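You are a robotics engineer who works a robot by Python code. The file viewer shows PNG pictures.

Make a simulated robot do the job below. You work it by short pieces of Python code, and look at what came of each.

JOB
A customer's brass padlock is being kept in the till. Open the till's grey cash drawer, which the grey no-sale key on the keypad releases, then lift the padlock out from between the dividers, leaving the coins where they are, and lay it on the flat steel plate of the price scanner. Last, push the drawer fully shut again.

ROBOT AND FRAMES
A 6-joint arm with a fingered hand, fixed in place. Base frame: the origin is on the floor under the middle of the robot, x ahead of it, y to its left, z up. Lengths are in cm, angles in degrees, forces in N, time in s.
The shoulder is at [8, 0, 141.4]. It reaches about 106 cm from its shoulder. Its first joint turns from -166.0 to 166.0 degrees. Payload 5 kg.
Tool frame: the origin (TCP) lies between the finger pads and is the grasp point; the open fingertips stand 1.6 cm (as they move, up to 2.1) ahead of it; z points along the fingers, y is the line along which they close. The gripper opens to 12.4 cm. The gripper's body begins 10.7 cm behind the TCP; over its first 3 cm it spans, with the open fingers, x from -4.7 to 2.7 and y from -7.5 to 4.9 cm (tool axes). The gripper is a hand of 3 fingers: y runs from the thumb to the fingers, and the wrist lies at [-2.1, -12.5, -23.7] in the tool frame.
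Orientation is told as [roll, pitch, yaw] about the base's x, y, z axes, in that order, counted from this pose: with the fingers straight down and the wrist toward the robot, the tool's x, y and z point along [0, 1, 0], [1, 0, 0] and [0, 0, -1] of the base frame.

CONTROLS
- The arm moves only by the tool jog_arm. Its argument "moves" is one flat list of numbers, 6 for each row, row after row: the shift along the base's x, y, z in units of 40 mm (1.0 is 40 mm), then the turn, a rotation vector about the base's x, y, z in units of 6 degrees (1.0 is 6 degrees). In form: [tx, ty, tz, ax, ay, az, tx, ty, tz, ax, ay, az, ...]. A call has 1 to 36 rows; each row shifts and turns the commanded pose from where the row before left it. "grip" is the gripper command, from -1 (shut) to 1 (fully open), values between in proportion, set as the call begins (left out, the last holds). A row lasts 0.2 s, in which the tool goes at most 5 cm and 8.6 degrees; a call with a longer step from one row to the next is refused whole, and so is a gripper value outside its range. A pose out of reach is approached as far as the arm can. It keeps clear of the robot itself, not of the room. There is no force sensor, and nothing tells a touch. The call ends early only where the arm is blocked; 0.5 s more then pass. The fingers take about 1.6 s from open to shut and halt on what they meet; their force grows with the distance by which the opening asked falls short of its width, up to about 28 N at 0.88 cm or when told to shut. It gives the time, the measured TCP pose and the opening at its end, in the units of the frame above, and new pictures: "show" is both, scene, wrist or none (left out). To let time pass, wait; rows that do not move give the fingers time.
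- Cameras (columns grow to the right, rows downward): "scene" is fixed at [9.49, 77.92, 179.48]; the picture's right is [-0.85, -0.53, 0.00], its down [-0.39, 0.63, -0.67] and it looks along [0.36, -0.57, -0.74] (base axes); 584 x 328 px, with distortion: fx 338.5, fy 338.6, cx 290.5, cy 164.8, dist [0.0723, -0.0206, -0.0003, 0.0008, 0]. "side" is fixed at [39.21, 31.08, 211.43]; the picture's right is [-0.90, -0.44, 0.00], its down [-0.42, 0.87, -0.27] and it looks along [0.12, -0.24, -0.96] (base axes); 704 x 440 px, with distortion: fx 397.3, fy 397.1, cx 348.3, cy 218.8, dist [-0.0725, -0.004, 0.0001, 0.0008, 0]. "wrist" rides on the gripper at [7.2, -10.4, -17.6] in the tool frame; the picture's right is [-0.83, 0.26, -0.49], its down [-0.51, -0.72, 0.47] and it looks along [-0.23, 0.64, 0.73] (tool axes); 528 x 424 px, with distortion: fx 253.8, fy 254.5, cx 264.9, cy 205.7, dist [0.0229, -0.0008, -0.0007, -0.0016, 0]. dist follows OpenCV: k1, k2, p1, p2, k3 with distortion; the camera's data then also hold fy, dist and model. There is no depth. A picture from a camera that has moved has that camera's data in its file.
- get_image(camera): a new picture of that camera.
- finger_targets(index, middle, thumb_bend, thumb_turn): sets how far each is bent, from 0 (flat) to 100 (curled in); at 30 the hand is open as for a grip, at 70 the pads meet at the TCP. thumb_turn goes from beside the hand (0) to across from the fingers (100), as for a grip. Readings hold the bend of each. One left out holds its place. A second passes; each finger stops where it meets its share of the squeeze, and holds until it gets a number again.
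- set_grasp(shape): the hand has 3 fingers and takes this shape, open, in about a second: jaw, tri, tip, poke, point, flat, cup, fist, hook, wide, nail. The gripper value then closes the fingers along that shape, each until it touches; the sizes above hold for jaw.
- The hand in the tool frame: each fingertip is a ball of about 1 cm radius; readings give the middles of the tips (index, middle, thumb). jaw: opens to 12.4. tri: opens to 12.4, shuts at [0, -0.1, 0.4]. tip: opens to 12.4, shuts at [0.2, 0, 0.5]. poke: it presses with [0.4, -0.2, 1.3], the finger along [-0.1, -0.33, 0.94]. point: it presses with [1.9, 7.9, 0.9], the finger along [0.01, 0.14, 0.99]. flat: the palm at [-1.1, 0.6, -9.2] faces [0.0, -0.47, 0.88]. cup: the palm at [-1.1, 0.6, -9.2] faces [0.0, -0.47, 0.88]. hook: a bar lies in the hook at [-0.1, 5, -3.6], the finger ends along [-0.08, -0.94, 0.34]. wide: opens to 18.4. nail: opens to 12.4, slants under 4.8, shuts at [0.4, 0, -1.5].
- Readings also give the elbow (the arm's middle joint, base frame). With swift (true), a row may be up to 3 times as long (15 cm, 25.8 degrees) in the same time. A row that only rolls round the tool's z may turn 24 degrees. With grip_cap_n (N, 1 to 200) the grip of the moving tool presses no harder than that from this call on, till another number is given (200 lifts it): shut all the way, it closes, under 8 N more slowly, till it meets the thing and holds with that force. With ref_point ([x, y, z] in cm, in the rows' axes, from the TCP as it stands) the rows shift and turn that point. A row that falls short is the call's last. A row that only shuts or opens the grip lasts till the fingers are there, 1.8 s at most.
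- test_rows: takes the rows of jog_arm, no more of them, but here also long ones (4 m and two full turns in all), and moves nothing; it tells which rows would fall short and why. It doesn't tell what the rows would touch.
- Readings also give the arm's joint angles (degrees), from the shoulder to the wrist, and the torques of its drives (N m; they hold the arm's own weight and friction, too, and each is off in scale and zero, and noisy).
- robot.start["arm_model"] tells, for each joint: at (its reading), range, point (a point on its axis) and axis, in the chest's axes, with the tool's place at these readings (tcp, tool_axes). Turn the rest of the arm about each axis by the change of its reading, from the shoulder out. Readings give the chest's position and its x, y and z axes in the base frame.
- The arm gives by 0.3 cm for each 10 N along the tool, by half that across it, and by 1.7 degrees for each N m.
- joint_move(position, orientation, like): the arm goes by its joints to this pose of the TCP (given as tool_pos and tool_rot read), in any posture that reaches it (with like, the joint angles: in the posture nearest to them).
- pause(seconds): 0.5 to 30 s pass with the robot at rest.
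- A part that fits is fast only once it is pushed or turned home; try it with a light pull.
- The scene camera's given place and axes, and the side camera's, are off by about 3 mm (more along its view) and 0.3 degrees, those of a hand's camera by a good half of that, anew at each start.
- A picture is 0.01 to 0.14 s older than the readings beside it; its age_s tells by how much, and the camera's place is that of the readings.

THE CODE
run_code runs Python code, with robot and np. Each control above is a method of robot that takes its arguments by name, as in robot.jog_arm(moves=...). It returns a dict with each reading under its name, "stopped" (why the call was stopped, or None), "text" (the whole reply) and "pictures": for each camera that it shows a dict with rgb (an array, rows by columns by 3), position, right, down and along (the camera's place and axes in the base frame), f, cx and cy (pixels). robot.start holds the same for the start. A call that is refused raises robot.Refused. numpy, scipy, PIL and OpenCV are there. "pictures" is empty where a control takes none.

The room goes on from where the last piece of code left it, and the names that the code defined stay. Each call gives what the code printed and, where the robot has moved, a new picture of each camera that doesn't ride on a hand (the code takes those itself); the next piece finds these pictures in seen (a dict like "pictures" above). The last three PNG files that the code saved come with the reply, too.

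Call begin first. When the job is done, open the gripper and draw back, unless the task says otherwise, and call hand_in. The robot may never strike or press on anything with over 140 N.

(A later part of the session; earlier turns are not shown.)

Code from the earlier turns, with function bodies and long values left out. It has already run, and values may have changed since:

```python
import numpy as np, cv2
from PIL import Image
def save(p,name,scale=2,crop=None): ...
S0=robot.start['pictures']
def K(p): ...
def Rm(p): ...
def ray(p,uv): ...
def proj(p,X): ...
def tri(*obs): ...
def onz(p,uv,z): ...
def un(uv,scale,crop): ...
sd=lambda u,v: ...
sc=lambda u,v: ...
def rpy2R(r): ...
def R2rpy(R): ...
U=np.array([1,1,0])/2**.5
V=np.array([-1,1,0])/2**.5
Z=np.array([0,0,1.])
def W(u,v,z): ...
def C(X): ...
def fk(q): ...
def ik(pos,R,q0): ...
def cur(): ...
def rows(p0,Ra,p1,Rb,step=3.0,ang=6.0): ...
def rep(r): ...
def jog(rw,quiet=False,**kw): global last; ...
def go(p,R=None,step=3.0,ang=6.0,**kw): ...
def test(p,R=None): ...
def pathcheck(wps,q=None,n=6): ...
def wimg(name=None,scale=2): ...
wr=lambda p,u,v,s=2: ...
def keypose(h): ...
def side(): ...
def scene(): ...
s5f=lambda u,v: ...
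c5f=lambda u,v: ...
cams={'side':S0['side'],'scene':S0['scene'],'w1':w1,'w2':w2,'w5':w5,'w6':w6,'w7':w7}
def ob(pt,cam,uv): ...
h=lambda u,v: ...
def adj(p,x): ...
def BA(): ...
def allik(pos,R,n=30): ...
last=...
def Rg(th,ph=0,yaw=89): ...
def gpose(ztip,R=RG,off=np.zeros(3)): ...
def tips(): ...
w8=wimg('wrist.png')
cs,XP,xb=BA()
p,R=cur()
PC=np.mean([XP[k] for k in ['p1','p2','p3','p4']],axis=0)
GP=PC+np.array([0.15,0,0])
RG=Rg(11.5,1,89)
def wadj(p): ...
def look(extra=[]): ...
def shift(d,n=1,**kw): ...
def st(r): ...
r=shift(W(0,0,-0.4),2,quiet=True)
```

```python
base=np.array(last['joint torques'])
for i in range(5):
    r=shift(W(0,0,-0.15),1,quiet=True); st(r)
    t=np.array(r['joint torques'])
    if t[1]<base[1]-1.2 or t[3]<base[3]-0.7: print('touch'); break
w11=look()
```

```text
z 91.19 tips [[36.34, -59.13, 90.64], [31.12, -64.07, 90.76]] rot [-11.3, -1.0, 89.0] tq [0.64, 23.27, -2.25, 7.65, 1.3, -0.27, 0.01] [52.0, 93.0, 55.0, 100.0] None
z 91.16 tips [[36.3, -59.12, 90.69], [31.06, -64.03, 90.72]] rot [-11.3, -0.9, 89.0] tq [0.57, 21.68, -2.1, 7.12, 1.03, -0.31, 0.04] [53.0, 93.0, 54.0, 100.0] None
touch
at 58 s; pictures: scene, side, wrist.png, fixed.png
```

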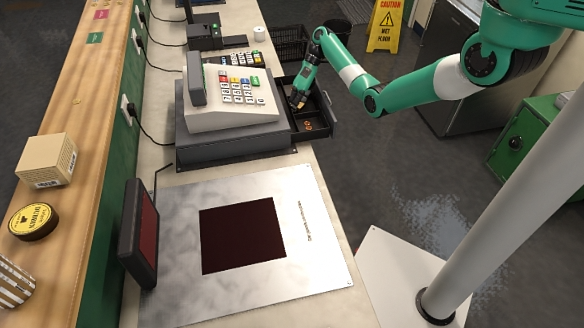

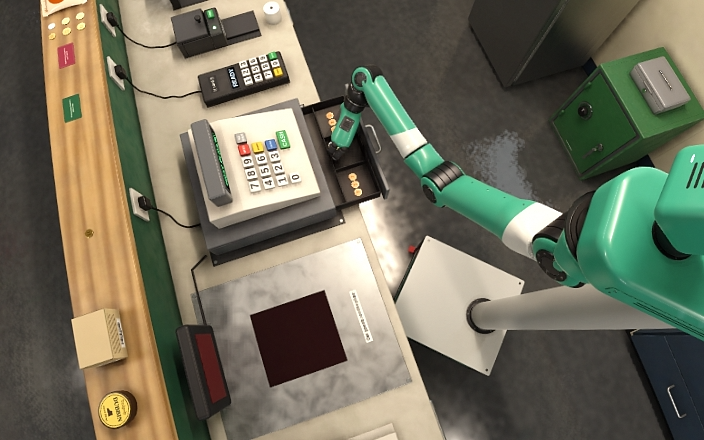

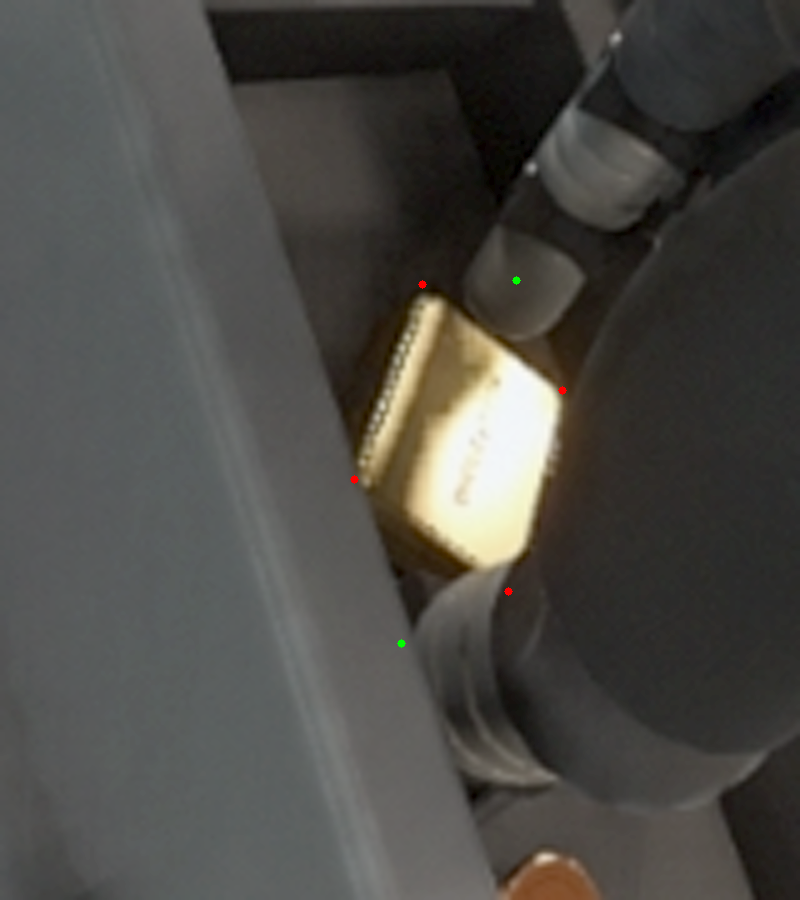

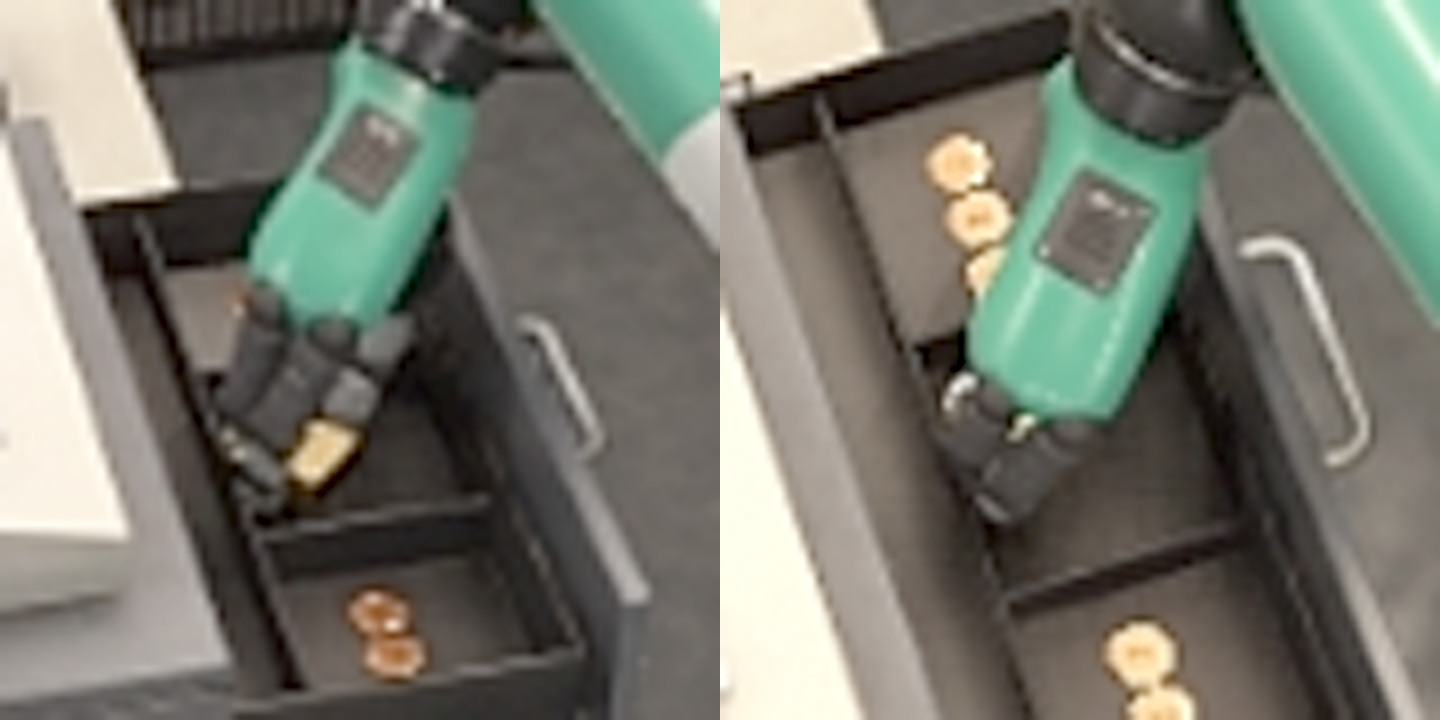

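```python
r=jog([[0]*6]*4,grip=-1,grip_cap_n=16); st(r); print(r['fingertips'])
r=jog([[0]*6]*3); st(r); print(r['fingertips'])
w12=look()
```

```text
t 60.2 pos [67.26, -19.63, 91.25] uvz [ 33.68 -61.44  91.25] rot [-11.5, -1.4, 89.0] gap 3.28 stop None 
   q [30.1, 37.3, 0.0, 64.7, 40.8, -108.6, -111.6] tq [0.25, 21.71, -2.23, 6.4, 1.15, -0.36, 0.06] elbow [32.57, -14.22, 110.69]
z 91.25 tips [[35.45, -59.68, 90.78], [31.55, -63.6, 90.93]] rot [-11.5, -1.4, 89.0] tq [0.25, 21.71, -2.23, 6.4, 1.15, -0.36, 0.06] [59.0, 98.0, 59.0, 100.0] None
[[0.14, 2.49, 0.51], [-1.36, -0.58, -6.52], [-0.02, -3.04, 0.25]]
t 60.9 pos [67.26, -19.63, 91.25] uvz [ 33.68 -61.44  91.25] rot [-11.5, -1.4, 89.0] gap 3.28 stop None 
   q [30.1, 37.3, 0.0, 64.7, 40.8, -108.6, -111.6] tq [0.23, 21.43, -2.1, 6.49, 1.13, -0.37, 0.03] elbow [32.57, -14.22, 110.69]
z 91.25 tips [[35.45, -59.68, 90.78], [31.55, -63.6, 90.93]] rot [-11.5, -1.4, 89.0] tq [0.23, 21.43, -2.1, 6.49, 1.13, -0.37, 0.03] [59.0, 100.0, 59.0, 100.0] None
[[0.14, 2.49, 0.51], [-1.36, -0.45, -7.07], [-0.02, -3.04, 0.25]]
at 61 s; pictures: scene, side, wrist.png, fixed.png
```

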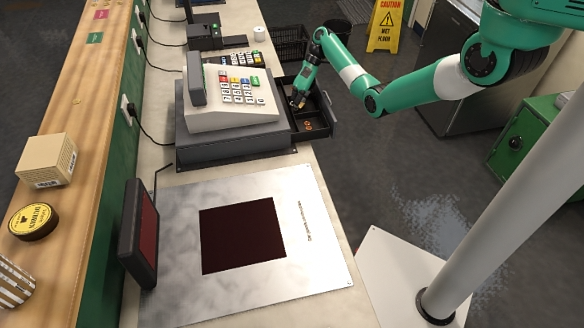

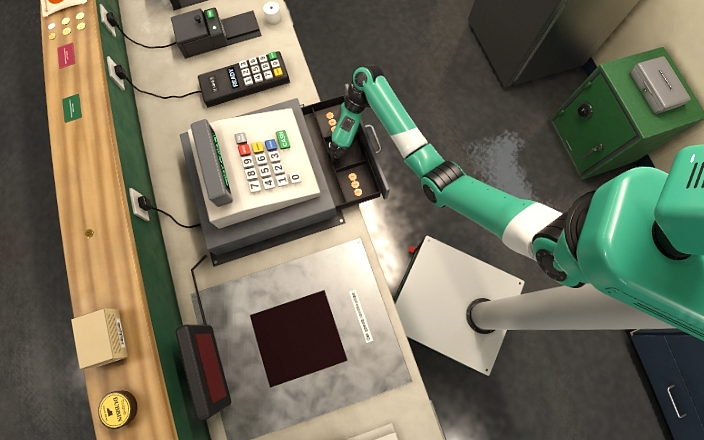

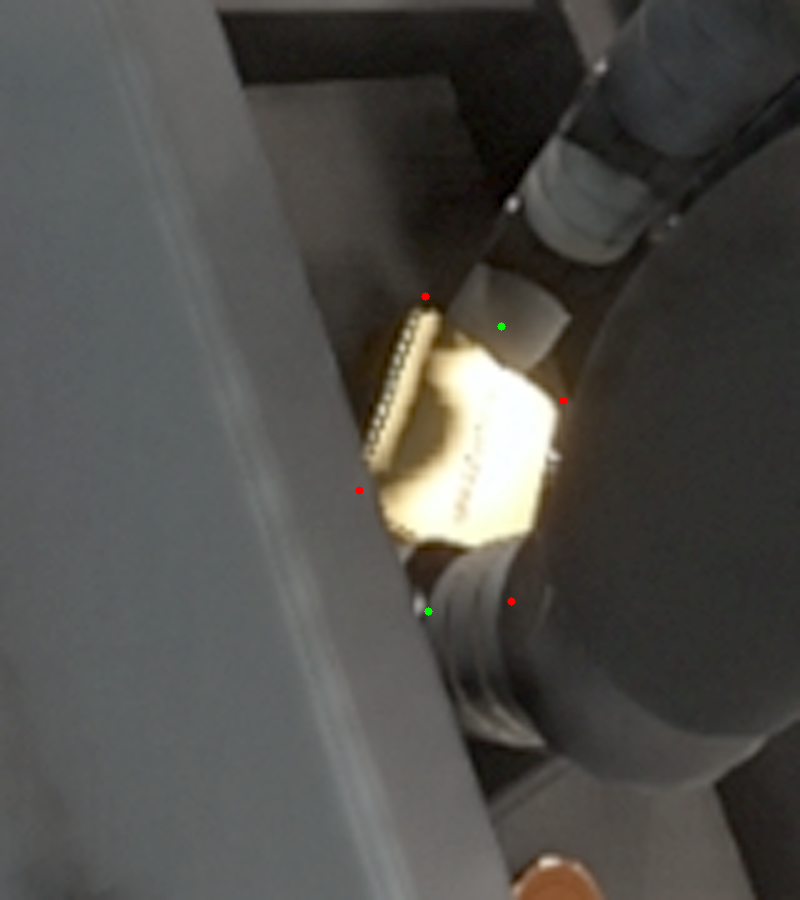

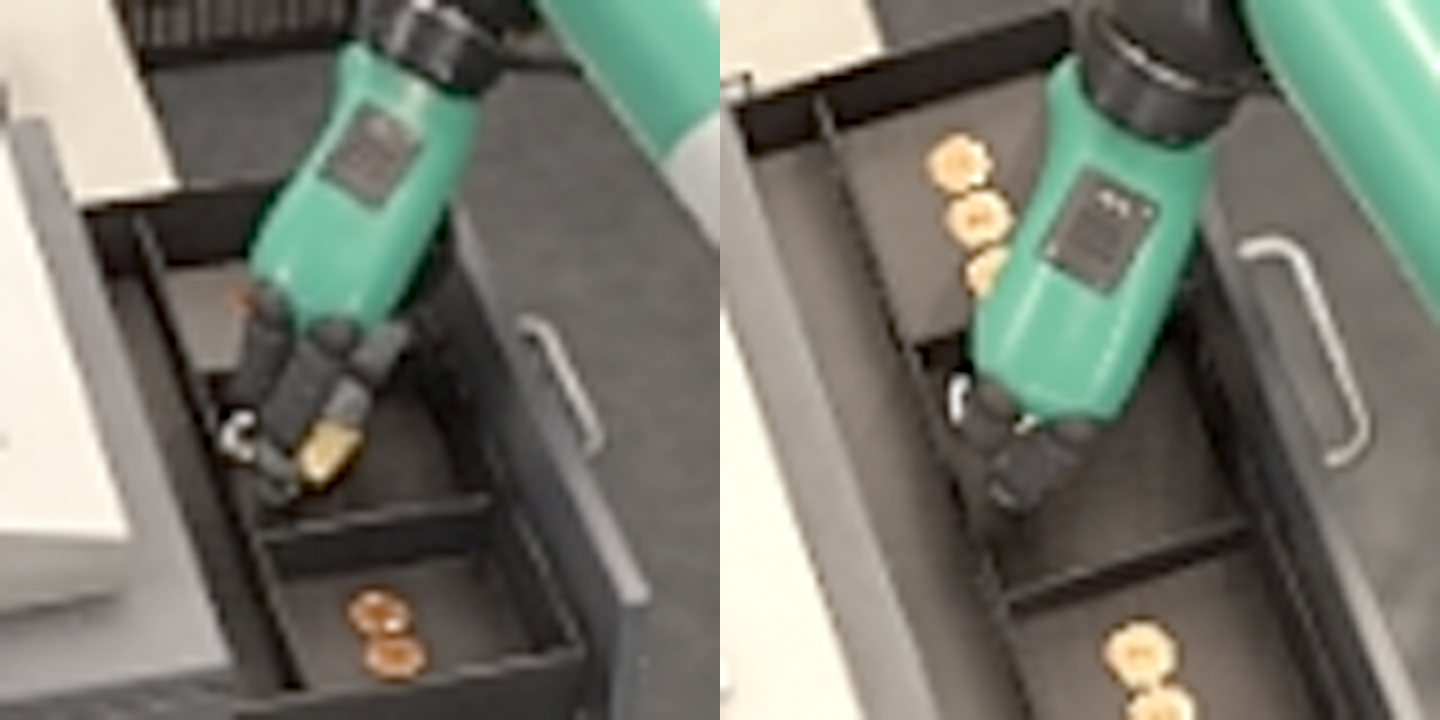

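```python
r=shift(W(-0.1,0.1,1.3),4); st(r); print(r['fingertips'])
r=jog([[0]*6]*4); print(r['fingertips'])
w13=look()
```

```text
t 62.4 pos [67.02, -19.81, 92.22] uvz [ 33.38 -61.4   92.22] rot [-11.4, -1.4, 89.0] gap 3.41 stop None 
   q [30.2, 37.2, 0.0, 66.6, 41.3, -110.1, -110.3] tq [0.52, 23.99, -2.17, 8.13, 1.51, -0.41, 0.09] elbow [32.29, -14.3, 110.77]
z 92.22 tips [[35.16, -59.63, 91.75], [31.35, -63.44, 91.87]] rot [-11.4, -1.4, 89.0] tq [0.52, 23.99, -2.17, 8.13, 1.51, -0.41, 0.09] [59.0, 100.0, 58.0, 100.0] None
[[0.14, 2.49, 0.51], [-1.25, -0.33, -7.12], [0.0, -2.89, 0.29]]
t 63.3 pos [67.02, -19.81, 92.22] uvz [ 33.38 -61.4   92.22] rot [-11.4, -1.4, 89.0] gap 3.37 stop None 
   q [30.2, 37.2, 0.0, 66.6, 41.3, -110.1, -110.3] tq [0.66, 23.92, -2.03, 8.04, 1.5, -0.32, 0.02] elbow [32.29, -14.3, 110.77]
[[0.21, 2.49, 0.49], [-1.25, -0.33, -7.12], [0.0, -2.89, 0.29]]
at 63 s; pictures: scene, side, wrist.png, fixed.png
```

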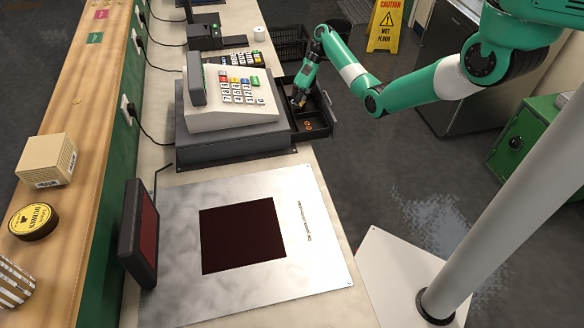

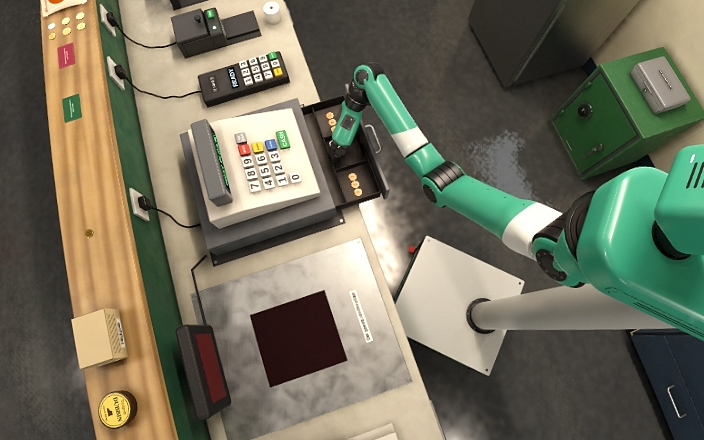

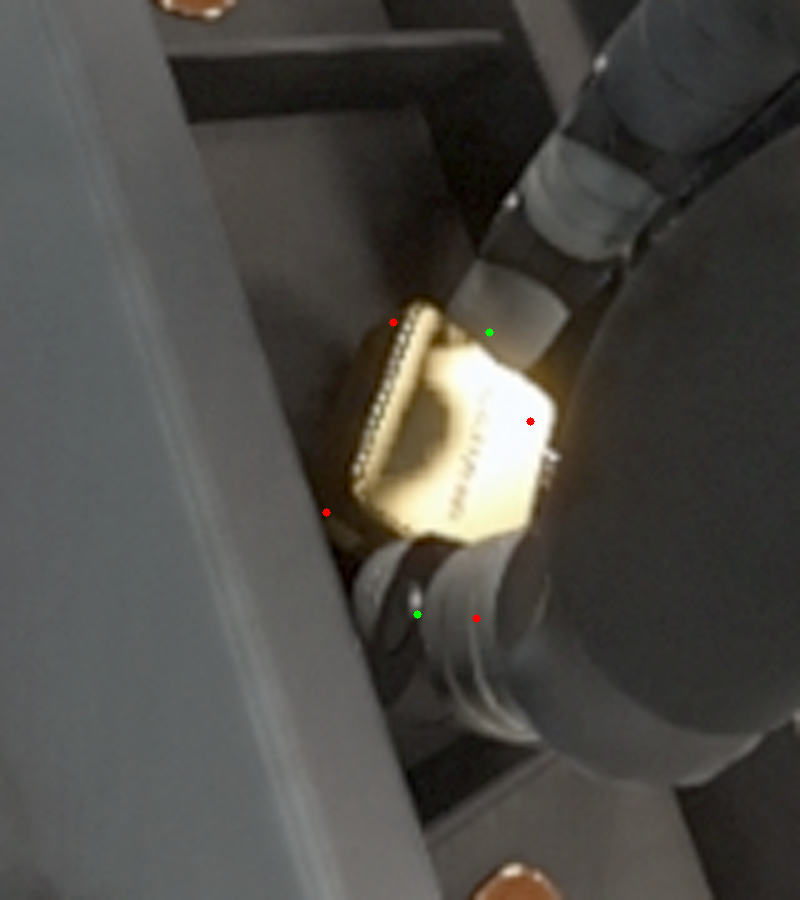

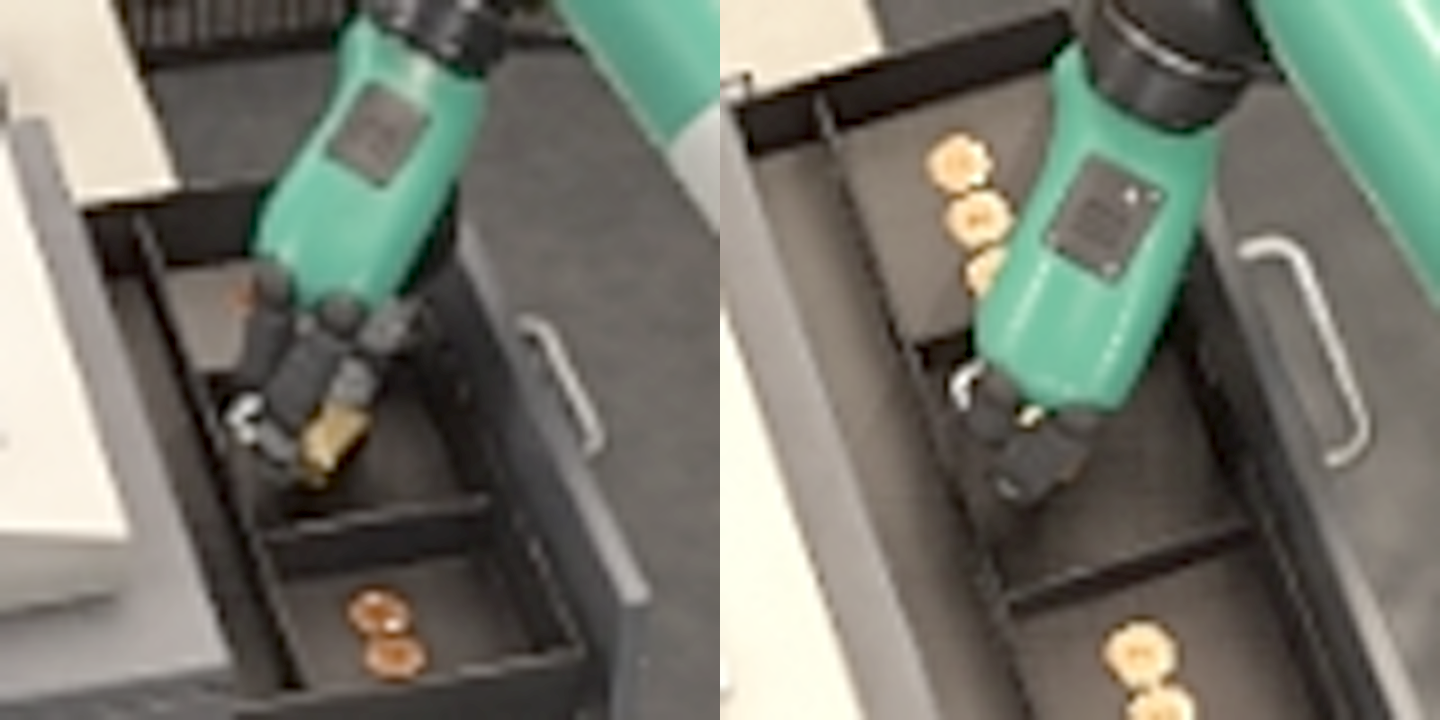

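```python
last=robot.pause(seconds=5); print(last['fingertips'],last['finger_gap'])
w14=wimg()
a=w13['rgb'][215:305,225:300]; b=w14['rgb'][215:305,225:300]
Image.fromarray(cv2.resize(np.hstack([a,b]),None,fx=7,fy=7,interpolation=cv2.INTER_CUBIC)).save('wrist.png')
for n,a,b in [('glass1',(250,314),(199,210)),('glass2',(324,290),(273,197)),('glass3',(347,360),(287,257)),('glass4',(270,386),(202,275)),('plate1',(361,238),(310,164)),('plate2',(412,381),(354,286))]:
    X,e=tri((cs['side'],a),(cs['scene'],b)); print(n,C(X),e,C(onz(cs['side'],a,88.5)))
# top-down map of the counter at z=88.5
def topmap(cam,img,z,u0=20,u1=95,v0=-45,v1=25,s=12):
    vv,uu=np.meshgrid(np.arange(v1,v0,-1/s),np.arange(u1,u0,-1/s))
    X=uu[...,None]*U+vv[...,None]*V+z*Z
    uv=proj(cam,X.reshape(-1,3)).reshape(uu.shape+(2,)).astype(np.float32)
    im=cv2.remap(img,uv[...,0],uv[...,1],cv2.INTER_CUBIC)
    for u in range(int(np.ceil(u0/10)*10),int(u1),10): cv2.line(im,(0,int((u1-u)*s)),(12,int((u1-u)*s)),(255,0,0),2); cv2.putText(im,'u%d'%u,(14,int((u1-u)*s)+4),0,.5,(255,0,0),1)
    for v in range(int(np.ceil(v0/10)*10),int(v1),10): cv2.line(im,(int((v1-v)*s),0),(int((v1-v)*s),12),(255,0,0),2); cv2.putText(im,'v%d'%v,(int((v1-v)*s)-10,28),0,.5,(255,0,0),1)
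    return im
Image.fromarray(topmap(cs['side'],S0['side']['rgb'],88.5)).save('map.png')
```

```text
[[0.21, 2.49, 0.49], [-1.25, -0.33, -7.12], [0.0, -2.89, 0.29]] 3.37
glass1 [ 76.66 -19.23  88.06] [0.02, 0.02] [ 76.58 -19.18  88.5 ]
glass2 [ 52.79 -18.88  88.33] [0.2, 0.2] [ 52.98 -18.89  88.5 ]
glass3 [52.77  2.91 88.13] [0.17, 0.17] [52.93  2.85 88.5 ]
glass4 [76.76  2.69 87.77] [0.03, 0.03] [76.62  2.64 88.5 ]
plate1 [ 36.73 -30.82  87.85] [0.02, 0.02] [ 36.81 -30.69  88.5 ]
plate2 [36.66 14.84 87.59] [0.12, 0.12] [36.87 14.65 88.5 ]
at 68 s; pictures: scene, side, wrist.png, map.png
```

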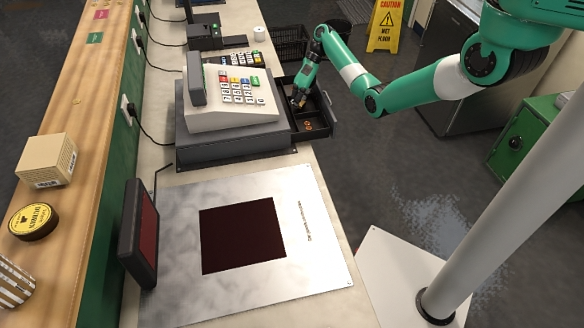

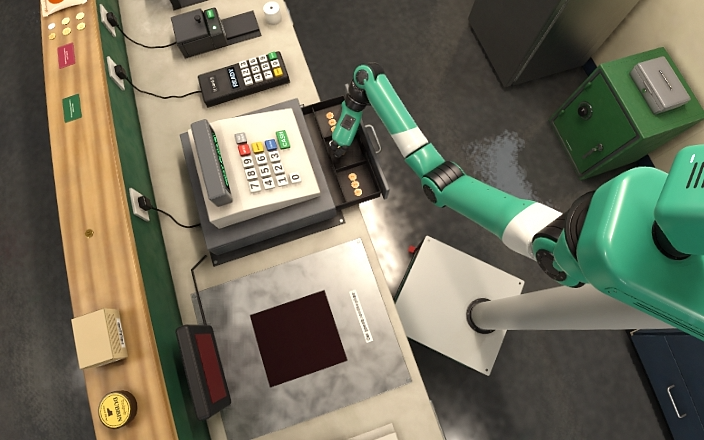

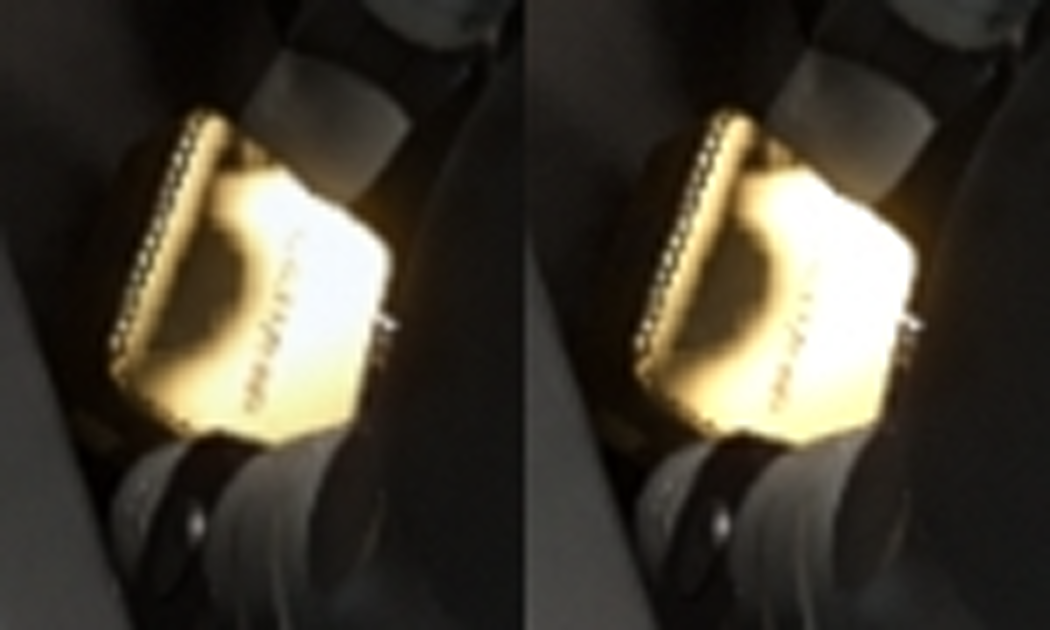

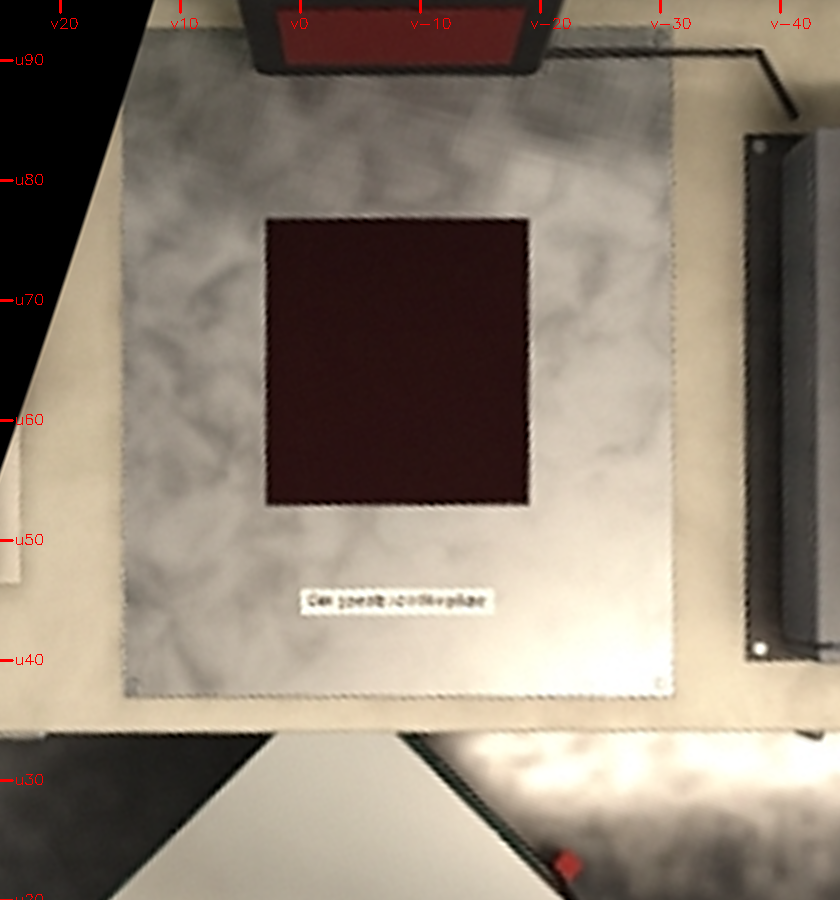

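```python
def tp(u,v,z,R):
    ft=np.array(last['fingertips']); mid=(ft[0]+ft[2])/2
    return (W(u,v,z)-R@mid,R)
path=[tp(33.2,-61.3,95,Rg(11.5,1.4,89)),tp(33.2,-60.5,99,Rg(14,1.4,70)),tp(33.5,-59,103,Rg(14,1.4,50)),tp(35.5,-45,103,Rg(14,1.4,50)),tp(41,-31,102,Rg(14,1.4,50)),tp(48,-20,96,Rg(11.5,1.4,46)),tp(49.3,-15,92,Rg(11.5,1.4,44)),tp(49.3,-15,89.3,Rg(11.5,1.4,44))]
pathcheck(path,n=2)
```

```text
q [  30.   38.    0.   68.   42. -112. -109.] err 0.0 elbow [ 13. -33. 111.] wrist [ 22. -68. 117.]
 q [  30.   38.    0.   70.   42. -113. -107.] err 0.0 elbow [ 13. -33. 111.] wrist [ 22. -68. 119.]
--
 q [  31.   34.    0.   80.   43. -111.  -97.] err 0.0 elbow [ 12. -31. 109.] wrist [ 21. -66. 121.]
 q [  31.   31.    0.   89.   43. -108.  -87.] err 0.0 elbow [ 12. -30. 108.] wrist [ 20. -63. 123.]
--
 q [  30.   29.    0.   96.   40. -106.  -76.] err 0.0 elbow [ 12. -28. 107.] wrist [ 20. -60. 125.]
 q [  29.   27.    0.  103.   36. -104.  -66.] err 0.0 elbow [ 12. -27. 106.] wrist [ 20. -56. 127.]
--
 q [  25.   19.    0.  115.   35. -107.  -61.] err 0.0 elbow [ 12. -22. 104.] wrist [ 21. -49. 127.]
 q [  21.   13.    0.  126.   33. -108.  -56.] err 0.0 elbow [ 11. -18. 102.] wrist [ 22. -42. 127.]
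--
 q [  12.    7.    0.  133.   28. -106.  -50.] err 0.0 elbow [ 10. -13. 101.] wrist [ 25. -35. 126.]
 q [   1.    2.    0.  138.   22. -103.  -43.] err 0.0 elbow [  9.  -9. 100.] wrist [ 28. -28. 126.]
--
 q [-11.  -3.   0. 137.  13. -96. -35.] err 0.0 elbow [  7.  -7. 100.] wrist [ 31. -23. 123.]
 q [-23.  -4.   0. 133.   6. -89. -25.] err 0.0 elbow [  6.  -6. 100.] wrist [ 35. -18. 120.]
--
 q [-28.  -6.   0. 132.   2. -86. -20.] err 0.0 elbow [  5.  -5. 100.] wrist [ 36. -15. 118.]
 q [-33.  -8.   0. 130.  -2. -82. -15.] err 0.0 elbow [  4.  -5. 100.] wrist [ 36. -12. 116.]
--
 q [-33.  -9.   0. 128.  -2. -80. -15.] err 0.0 elbow [  3.  -5. 100.] wrist [ 36. -12. 114.]
 q [-33. -10.   0. 127.  -2. -77. -15.] err 0.0 elbow [  3.  -5. 100.] wrist [ 36. -12. 113.]
--
at 68 s; pictures: none, as the robot has not moved
```

```python
for (u,v) in [(49.3,-15),(49.3,-21),(56,-23.5),(62,-23.5)]:
    for yaw in [60,80,100,115,134]:
        q=np.array([-10,10,0,100,10,-90,-50.]); out=[]
        for z in [89.3,96]:
            p,R=tp(u,v,z,Rg(11.5,1.4,yaw)); q,e=ik(p,R,q); Pj=fk(q)[2]
            out.append(f"q{q.round(0).astype(int).tolist()} e{e:.1f} elb{C(Pj[3]).round(0).tolist()} r{np.hypot(*Pj[3][:2]):.0f}")
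        print(u,v,yaw,*out)
```

```text
49.3 -15 60 q[-27, -9, 0, 126, 12, -79, -35] e0.0 elb[3.0, -5.0, 100.0] r6 q[-27, -4, 0, 133, 12, -91, -33] e0.0 elb[7.0, -6.0, 100.0] r9
49.3 -15 80 q[-20, -5, 0, 122, 27, -87, -57] e0.0 elb[6.0, -6.0, 100.0] r8 q[-20, 0, 0, 129, 27, -97, -52] e0.0 elb[9.0, -7.0, 100.0] r11
49.3 -15 100 q[-17, 0, 0, 117, 37, -98, -75] e0.0 elb[9.0, -8.0, 100.0] r12 q[-17, 5, 0, 123, 39, -107, -68] e0.0 elb[12.0, -9.0, 100.0] r15
49.3 -15 115 q[-16, 5, 0, 111, 42, -107, -87] e0.0 elb[12.0, -9.0, 100.0] r15 q[-16, 9, 0, 118, 44, -114, -79] e0.0 elb[15.0, -11.0, 101.0] r18
49.3 -15 134 q[-17, 10, 0, 105, 44, -115, -101] e1.0 elb[15.0, -11.0, 101.0] r19 q[-17, 10, 0, 112, 47, -115, -95] e4.4 elb[15.0, -11.0, 101.0] r19
49.3 -21 60 q[-17, -5, 0, 123, 18, -81, -43] e0.0 elb[6.0, -6.0, 100.0] r8 q[-17, -1, 0, 130, 18, -92, -40] e0.0 elb[9.0, -7.0, 100.0] r11
49.3 -21 80 q[-12, -1, 0, 118, 31, -91, -64] e0.0 elb[8.0, -7.0, 100.0] r11 q[-12, 3, 0, 125, 32, -100, -58] e0.0 elb[11.0, -9.0, 100.0] r14
49.3 -21 100 q[-10, 5, 0, 112, 39, -102, -81] e0.0 elb[11.0, -10.0, 100.0] r15 q[-10, 9, 0, 118, 41, -110, -74] e0.0 elb[14.0, -12.0, 101.0] r18
49.3 -21 115 q[-9, 9, 0, 106, 43, -110, -92] e0.0 elb[14.0, -12.0, 101.0] r18 q[-9, 12, 0, 113, 46, -115, -85] e1.0 elb[16.0, -13.0, 102.0] r20
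49.3 -21 134 q[-11, 13, 0, 99, 44, -115, -107] e2.4 elb[16.0, -13.0, 102.0] r21 q[-11, 13, 0, 107, 47, -115, -100] e5.9 elb[16.0, -13.0, 102.0] r21
56 -23.5 60 q[-18, 4, 0, 112, 17, -80, -43] e0.0 elb[12.0, -9.0, 100.0] r15 q[-18, 8, 0, 119, 17, -90, -40] e0.0 elb[14.0, -10.0, 101.0] r18
56 -23.5 80 q[-14, 8, 0, 107, 30, -88, -63] e0.0 elb[14.0, -11.0, 101.0] r18 q[-14, 12, 0, 114, 30, -97, -58] e0.0 elb[16.0, -12.0, 102.0] r20
56 -23.5 100 q[-12, 14, 0, 100, 38, -98, -81] e0.0 elb[17.0, -13.0, 102.0] r21 q[-12, 17, 0, 106, 40, -106, -75] e0.0 elb[19.0, -14.0, 103.0] r24
56 -23.5 115 q[-11, 18, 0, 94, 42, -106, -93] e0.0 elb[19.0, -15.0, 103.0] r25 q[-11, 21, 0, 100, 44, -113, -86] e0.0 elb[21.0, -16.0, 104.0] r27
56 -23.5 134 q[-12, 24, 0, 85, 43, -115, -109] e0.2 elb[23.0, -17.0, 105.0] r28 q[-13, 24, 0, 91, 46, -115, -102] e3.8 elb[23.0, -17.0, 105.0] r29
62 -23.5 60 q[-22, 11, 0, 103, 15, -78, -40] e0.0 elb[17.0, -10.0, 101.0] r20 q[-22, 15, 0, 109, 15, -87, -38] e0.0 elb[19.0, -11.0, 102.0] r22
62 -23.5 80 q[-18, 15, 0, 98, 29, -85, -62] e0.0 elb[19.0, -12.0, 102.0] r22 q[-18, 18, 0, 104, 29, -93, -57] e0.0 elb[21.0, -13.0, 103.0] r25
62 -23.5 100 q[-15, 20, 0, 90, 37, -94, -80] e0.0 elb[21.0, -15.0, 104.0] r26 q[-15, 23, 0, 96, 38, -101, -75] e0.0 elb[23.0, -16.0, 105.0] r28
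62 -23.5 115 q[-15, 25, 0, 83, 41, -101, -93] e0.0 elb[24.0, -16.0, 105.0] r29 q[-15, 28, 0, 89, 42, -108, -87] e0.0 elb[25.0, -17.0, 107.0] r31
62 -23.5 134 q[-15, 31, 0, 73, 41, -110, -110] e0.0 elb[27.0, -18.0, 108.0] r33 q[-15, 33, 0, 79, 44, -115, -103] e0.9 elb[28.0, -19.0, 109.0] r34
at 68 s; pictures: none, as the robot has not moved
```

```python
path=[tp(33.2,-61.3,95,Rg(11.5,1.4,89)),tp(33.2,-60.5,98.5,Rg(13,1.4,75)),tp(34,-59,102,Rg(14,1.4,64)),tp(37,-50,102.5,Rg(14,1.4,68)),tp(43,-40,102.5,Rg(14,1.4,78)),tp(49,-30,100,Rg(13,1.4,90)),tp(52.5,-23,95,Rg(11.5,1.4,102)),tp(52.5,-23,89.3,Rg(11.5,1.4,102))]
pathcheck(path,n=2)
p0,Ra=cur(); allr=[]
for p1,Rb in path: allr+=rows(p0,Ra,p1,Rb,4.5,8); p0,Ra=p1,Rb
print(len(allr)); print(robot.test_rows(moves=[float(x) for row in allr for x in row])['text'])
```

```text
q [  30.   38.    0.   68.   42. -112. -109.] err 0.0 elbow [ 13. -33. 111.] wrist [ 22. -68. 117.]
 q [  30.   38.    0.   70.   42. -113. -107.] err 0.0 elbow [ 13. -33. 111.] wrist [ 22. -68. 119.]
--
 q [  31.   35.    0.   78.   43. -112.  -99.] err 0.0 elbow [ 12. -32. 110.] wrist [ 21. -66. 121.]
 q [  31.   33.    0.   85.   44. -110.  -91.] err 0.0 elbow [ 12. -31. 109.] wrist [ 20. -64. 122.]
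--
 q [  30.   31.    0.   91.   43. -110.  -85.] err 0.0 elbow [ 12. -30. 108.] wrist [ 20. -62. 124.]
 q [  29.   30.    0.   96.   42. -109.  -78.] err 0.0 elbow [ 12. -29. 107.] wrist [ 21. -60. 126.]
--
 q [  27.   26.    0.  103.   42. -111.  -75.] err 0.0 elbow [ 12. -26. 106.] wrist [ 22. -56. 126.]
 q [  23.   22.    0.  110.   42. -112.  -72.] err 0.0 elbow [ 13. -24. 104.] wrist [ 24. -52. 126.]
--
 q [  18.   20.    0.  114.   43. -113.  -71.] err 0.0 elbow [ 14. -22. 104.] wrist [ 27. -48. 126.]
 q [  12.   18.    0.  117.   43. -113.  -70.] err 0.0 elbow [ 15. -20. 103.] wrist [ 30. -44. 126.]
--
 q [   6.   16.    0.  117.   42. -113.  -70.] err 0.0 elbow [ 15. -18. 103.] wrist [ 34. -40. 125.]
 q [  -1.   15.    0.  117.   42. -111.  -71.] err 0.0 elbow [ 16. -16. 102.] wrist [ 38. -37. 124.]
--
 q [  -5.   14.    0.  114.   41. -110.  -74.] err 0.0 elbow [ 16. -14. 102.] wrist [ 40. -35. 121.]
 q [ -10.   13.    0.  110.   41. -108.  -77.] err 0.0 elbow [ 16. -13. 102.] wrist [ 43. -32. 119.]
--
 q [ -10.   11.    0.  108.   40. -105.  -80.] err 0.0 elbow [ 15. -13. 102.] wrist [ 43. -32. 116.]
 q [ -10.   10.    0.  105.   40. -102.  -83.] err 0.0 elbow [ 15. -12. 101.] wrist [ 43. -32. 113.]
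--
19
every row is in reach
fingertips at the last pose, as now bent (base frame): [[52.8, 23.6, 89.3], [53.4, 20.7, 97.0], [54.1, 18.3, 89.4]]
at 68 s; pictures: scene, side
```

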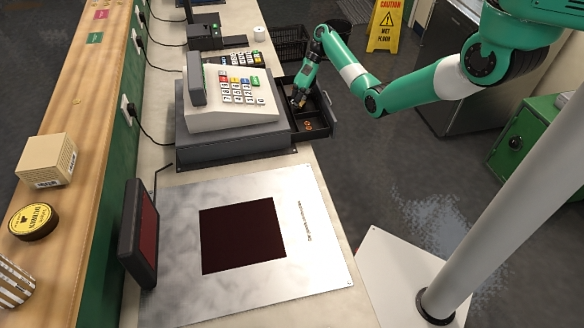

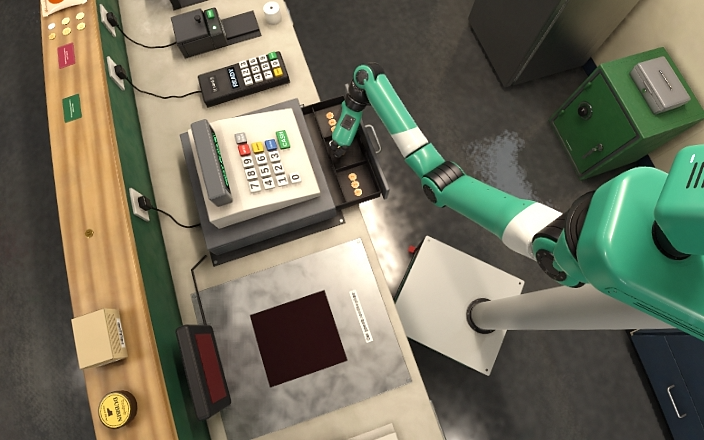

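```python
def follow(wps,step=0.8,ang=3,**kw):
    p0,Ra=cur(); allr=[]
    for p1,Rb in wps: allr+=rows(p0,Ra,p1,Rb,step,ang); p0,Ra=p1,Rb
    return jog(allr+[[0]*6],**kw)
r=follow(path[:3],0.7,3); print(r['fingertips'])
w15=look()
```

```text
t 72.4 pos [65.78, -17.45, 102.5] uvz [ 34.17 -58.85 102.5 ] rot [-13.8, -1.4, 64.1] gap 3.34 stop None 
   q [29.4, 29.8, 0.0, 96.2, 41.9, -109.0, -77.9] tq [0.86, 20.71, -2.21, 7.34, 1.39, 0.82, 0.0] elbow [29.21, -11.92, 107.27]
[[0.21, 2.49, 0.49], [-1.25, -0.33, -7.12], [0.03, -2.92, 0.44]]
at 72 s; pictures: scene, side, wrist.png, fixed.png
```

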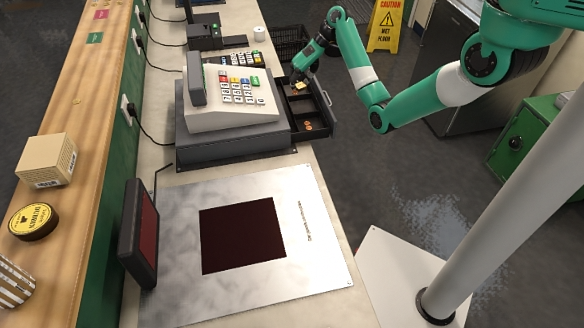

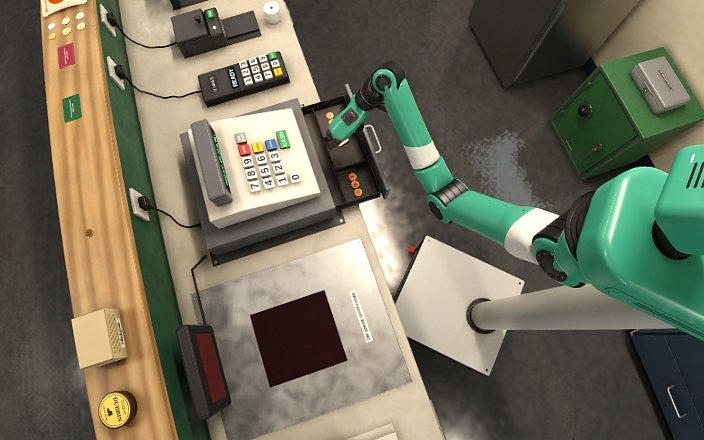

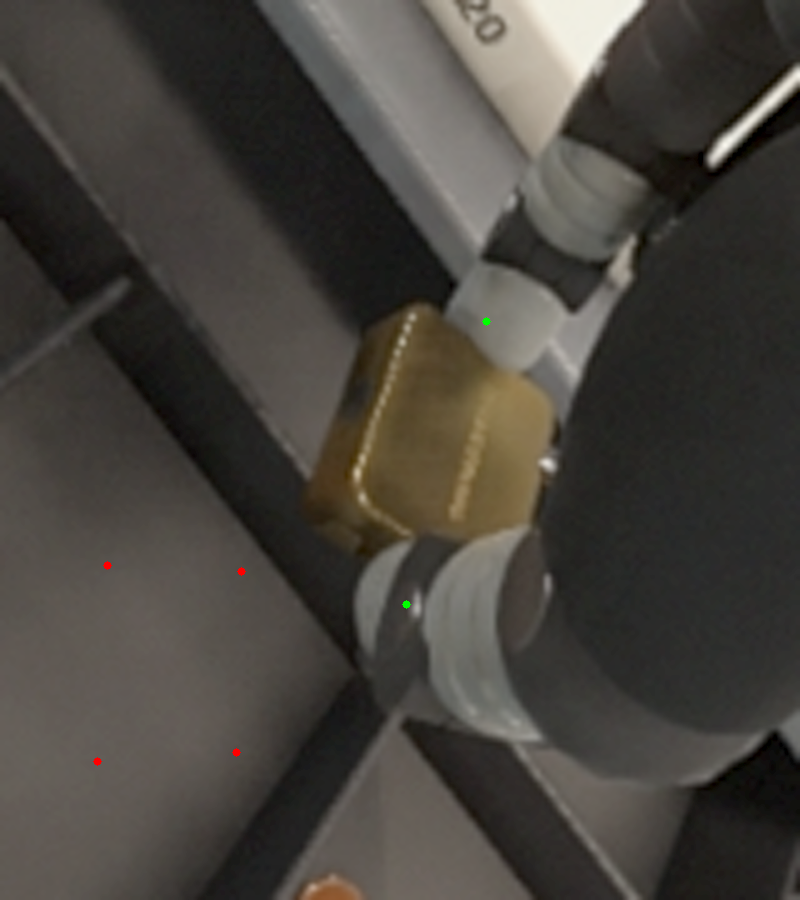

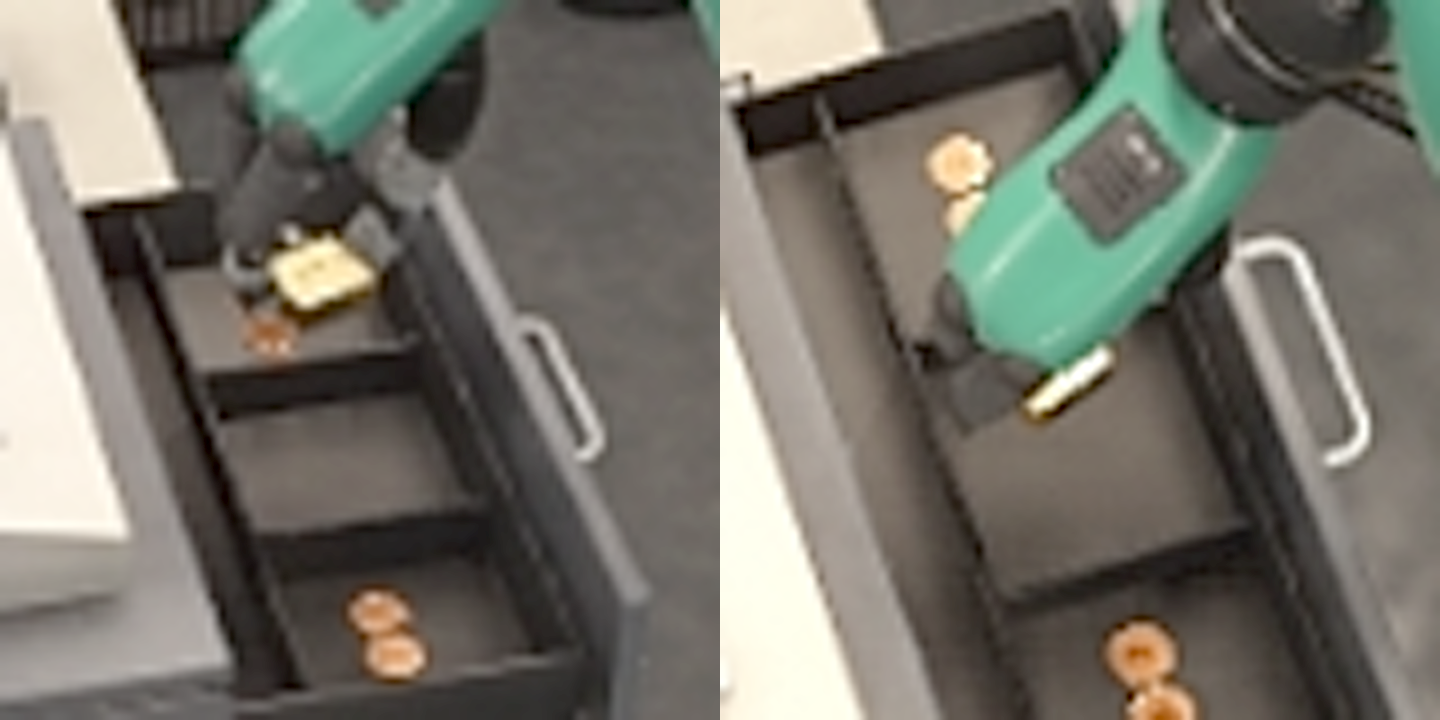

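```python
r=follow(path[3:7],1.4,3); print(r['fingertips'],C(tips()))
w16=wimg('wrist.png')
```

```text
t 79.3 pos [53.46, 20.96, 95.35] uvz [ 52.62 -22.98  95.35] rot [-11.6, -1.4, 101.8] gap 3.43 stop None 
   q [-9.6, 13.1, 0.0, 110.3, 41.2, -108.0, -77.4] tq [1.19, 14.32, -2.33, 7.83, 1.47, 0.69, 0.02] elbow [21.08, 2.11, 101.65]
[[0.21, 2.49, 0.49], [-1.25, -0.33, -7.12], [-0.03, -2.95, 0.28]] [[ 53.9  -20.83  94.89]
 [ 52.17 -23.29 102.57]
 [ 51.08 -25.49  95.01]]
at 79 s; pictures: scene, side, wrist.png
```

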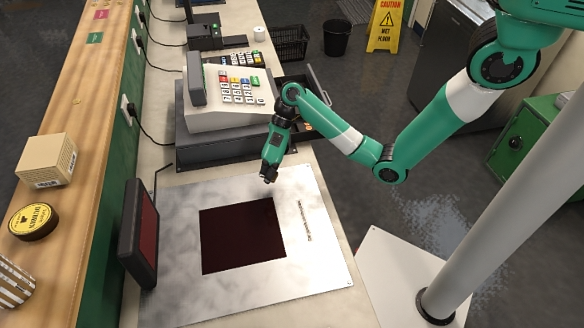

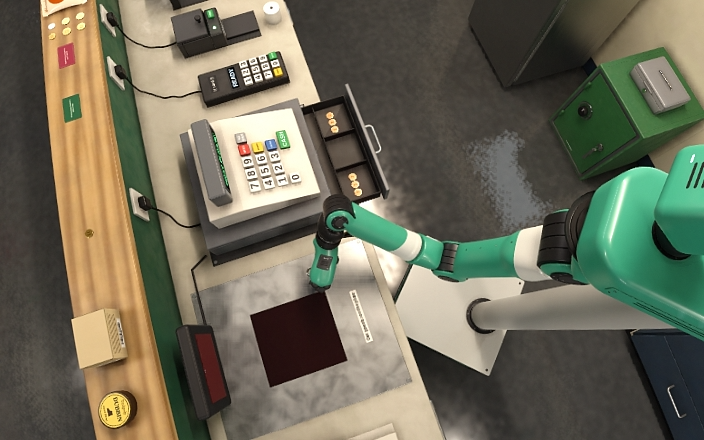

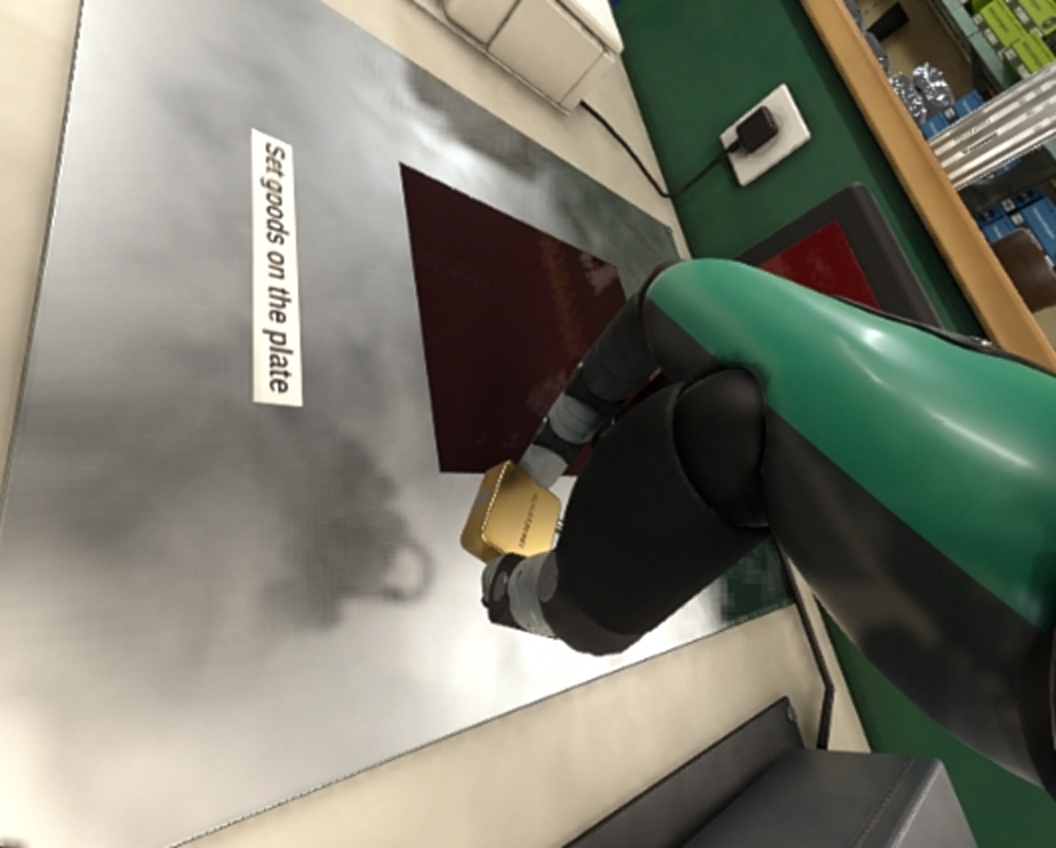

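```python
wa=wadj(w16)
for n,a,b,c in [('glass2',(324,290),(273,197),(441,471)),('glass3',(347,360),(287,257),(399,162))]:
    X,e=tri((cs['side'],a),(wa,h(*c))); print(n,C(X),e)
r=shift(W(-0.8,0.3,-4.0),6,quiet=True); st(r)
r=shift(W(0,0,-0.5),2,quiet=True); st(r)
base=np.array(last['joint torques']); zprev=last['tool_pos'][2]
for i in range(9):
    r=shift(W(0,0,-0.2),1,quiet=True); st(r)
    t=np.array(r['joint torques'])
    if t[1]<base[1]-1.3 or t[3]<base[3]-0.8: print('touch'); break
w17=wimg(); save(w17,'wrist.png',5,(170,170,330,350))
```

```text
glass2 [ 53.   -18.92  88.85] [0.06, 0.06]
glass3 [52.96  2.8  88.79] [0.06, 0.06]
z 91.28 tips [[53.32, -20.47, 90.81], [50.37, -25.16, 90.94]] rot [-11.6, -1.4, 101.8] tq [0.35, 14.2, -2.17, 8.36, 1.49, 0.52, 0.03] [59.0, 100.0, 58.0, 100.0] None
z 90.85 tips [[53.15, -20.47, 90.38], [50.2, -25.16, 90.51]] rot [-11.6, -1.4, 101.8] tq [0.74, 13.44, -2.16, 8.02, 1.47, 0.59, 0.0] [59.0, 100.0, 58.0, 100.0] None
z 90.65 tips [[53.23, -20.42, 90.18], [50.28, -25.1, 90.31]] rot [-11.6, -1.4, 101.8] tq [0.66, 13.37, -2.1, 8.07, 1.54, 0.57, 0.02] [59.0, 100.0, 58.0, 100.0] None
z 90.41 tips [[53.25, -20.39, 89.94], [50.3, -25.07, 90.07]] rot [-11.6, -1.4, 101.8] tq [0.65, 13.45, -2.19, 8.11, 1.44, 0.59, -0.01] [59.0, 100.0, 58.0, 100.0] None
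z 90.31 tips [[53.25, -20.39, 89.84], [50.31, -25.08, 89.97]] rot [-11.6, -1.4, 101.8] tq [0.42, 13.04, -2.05, 8.13, 1.32, 0.45, 0.03] [59.0, 100.0, 58.0, 100.0] None
z 90.29 tips [[53.25, -20.4, 89.82], [50.31, -25.08, 89.95]] rot [-11.6, -1.3, 101.8] tq [0.44, 12.15, -2.13, 7.15, 0.96, 0.47, 0.0] [59.0, 100.0, 58.0, 100.0] None
touch
at 84 s; pictures: scene, side, wrist.png
```

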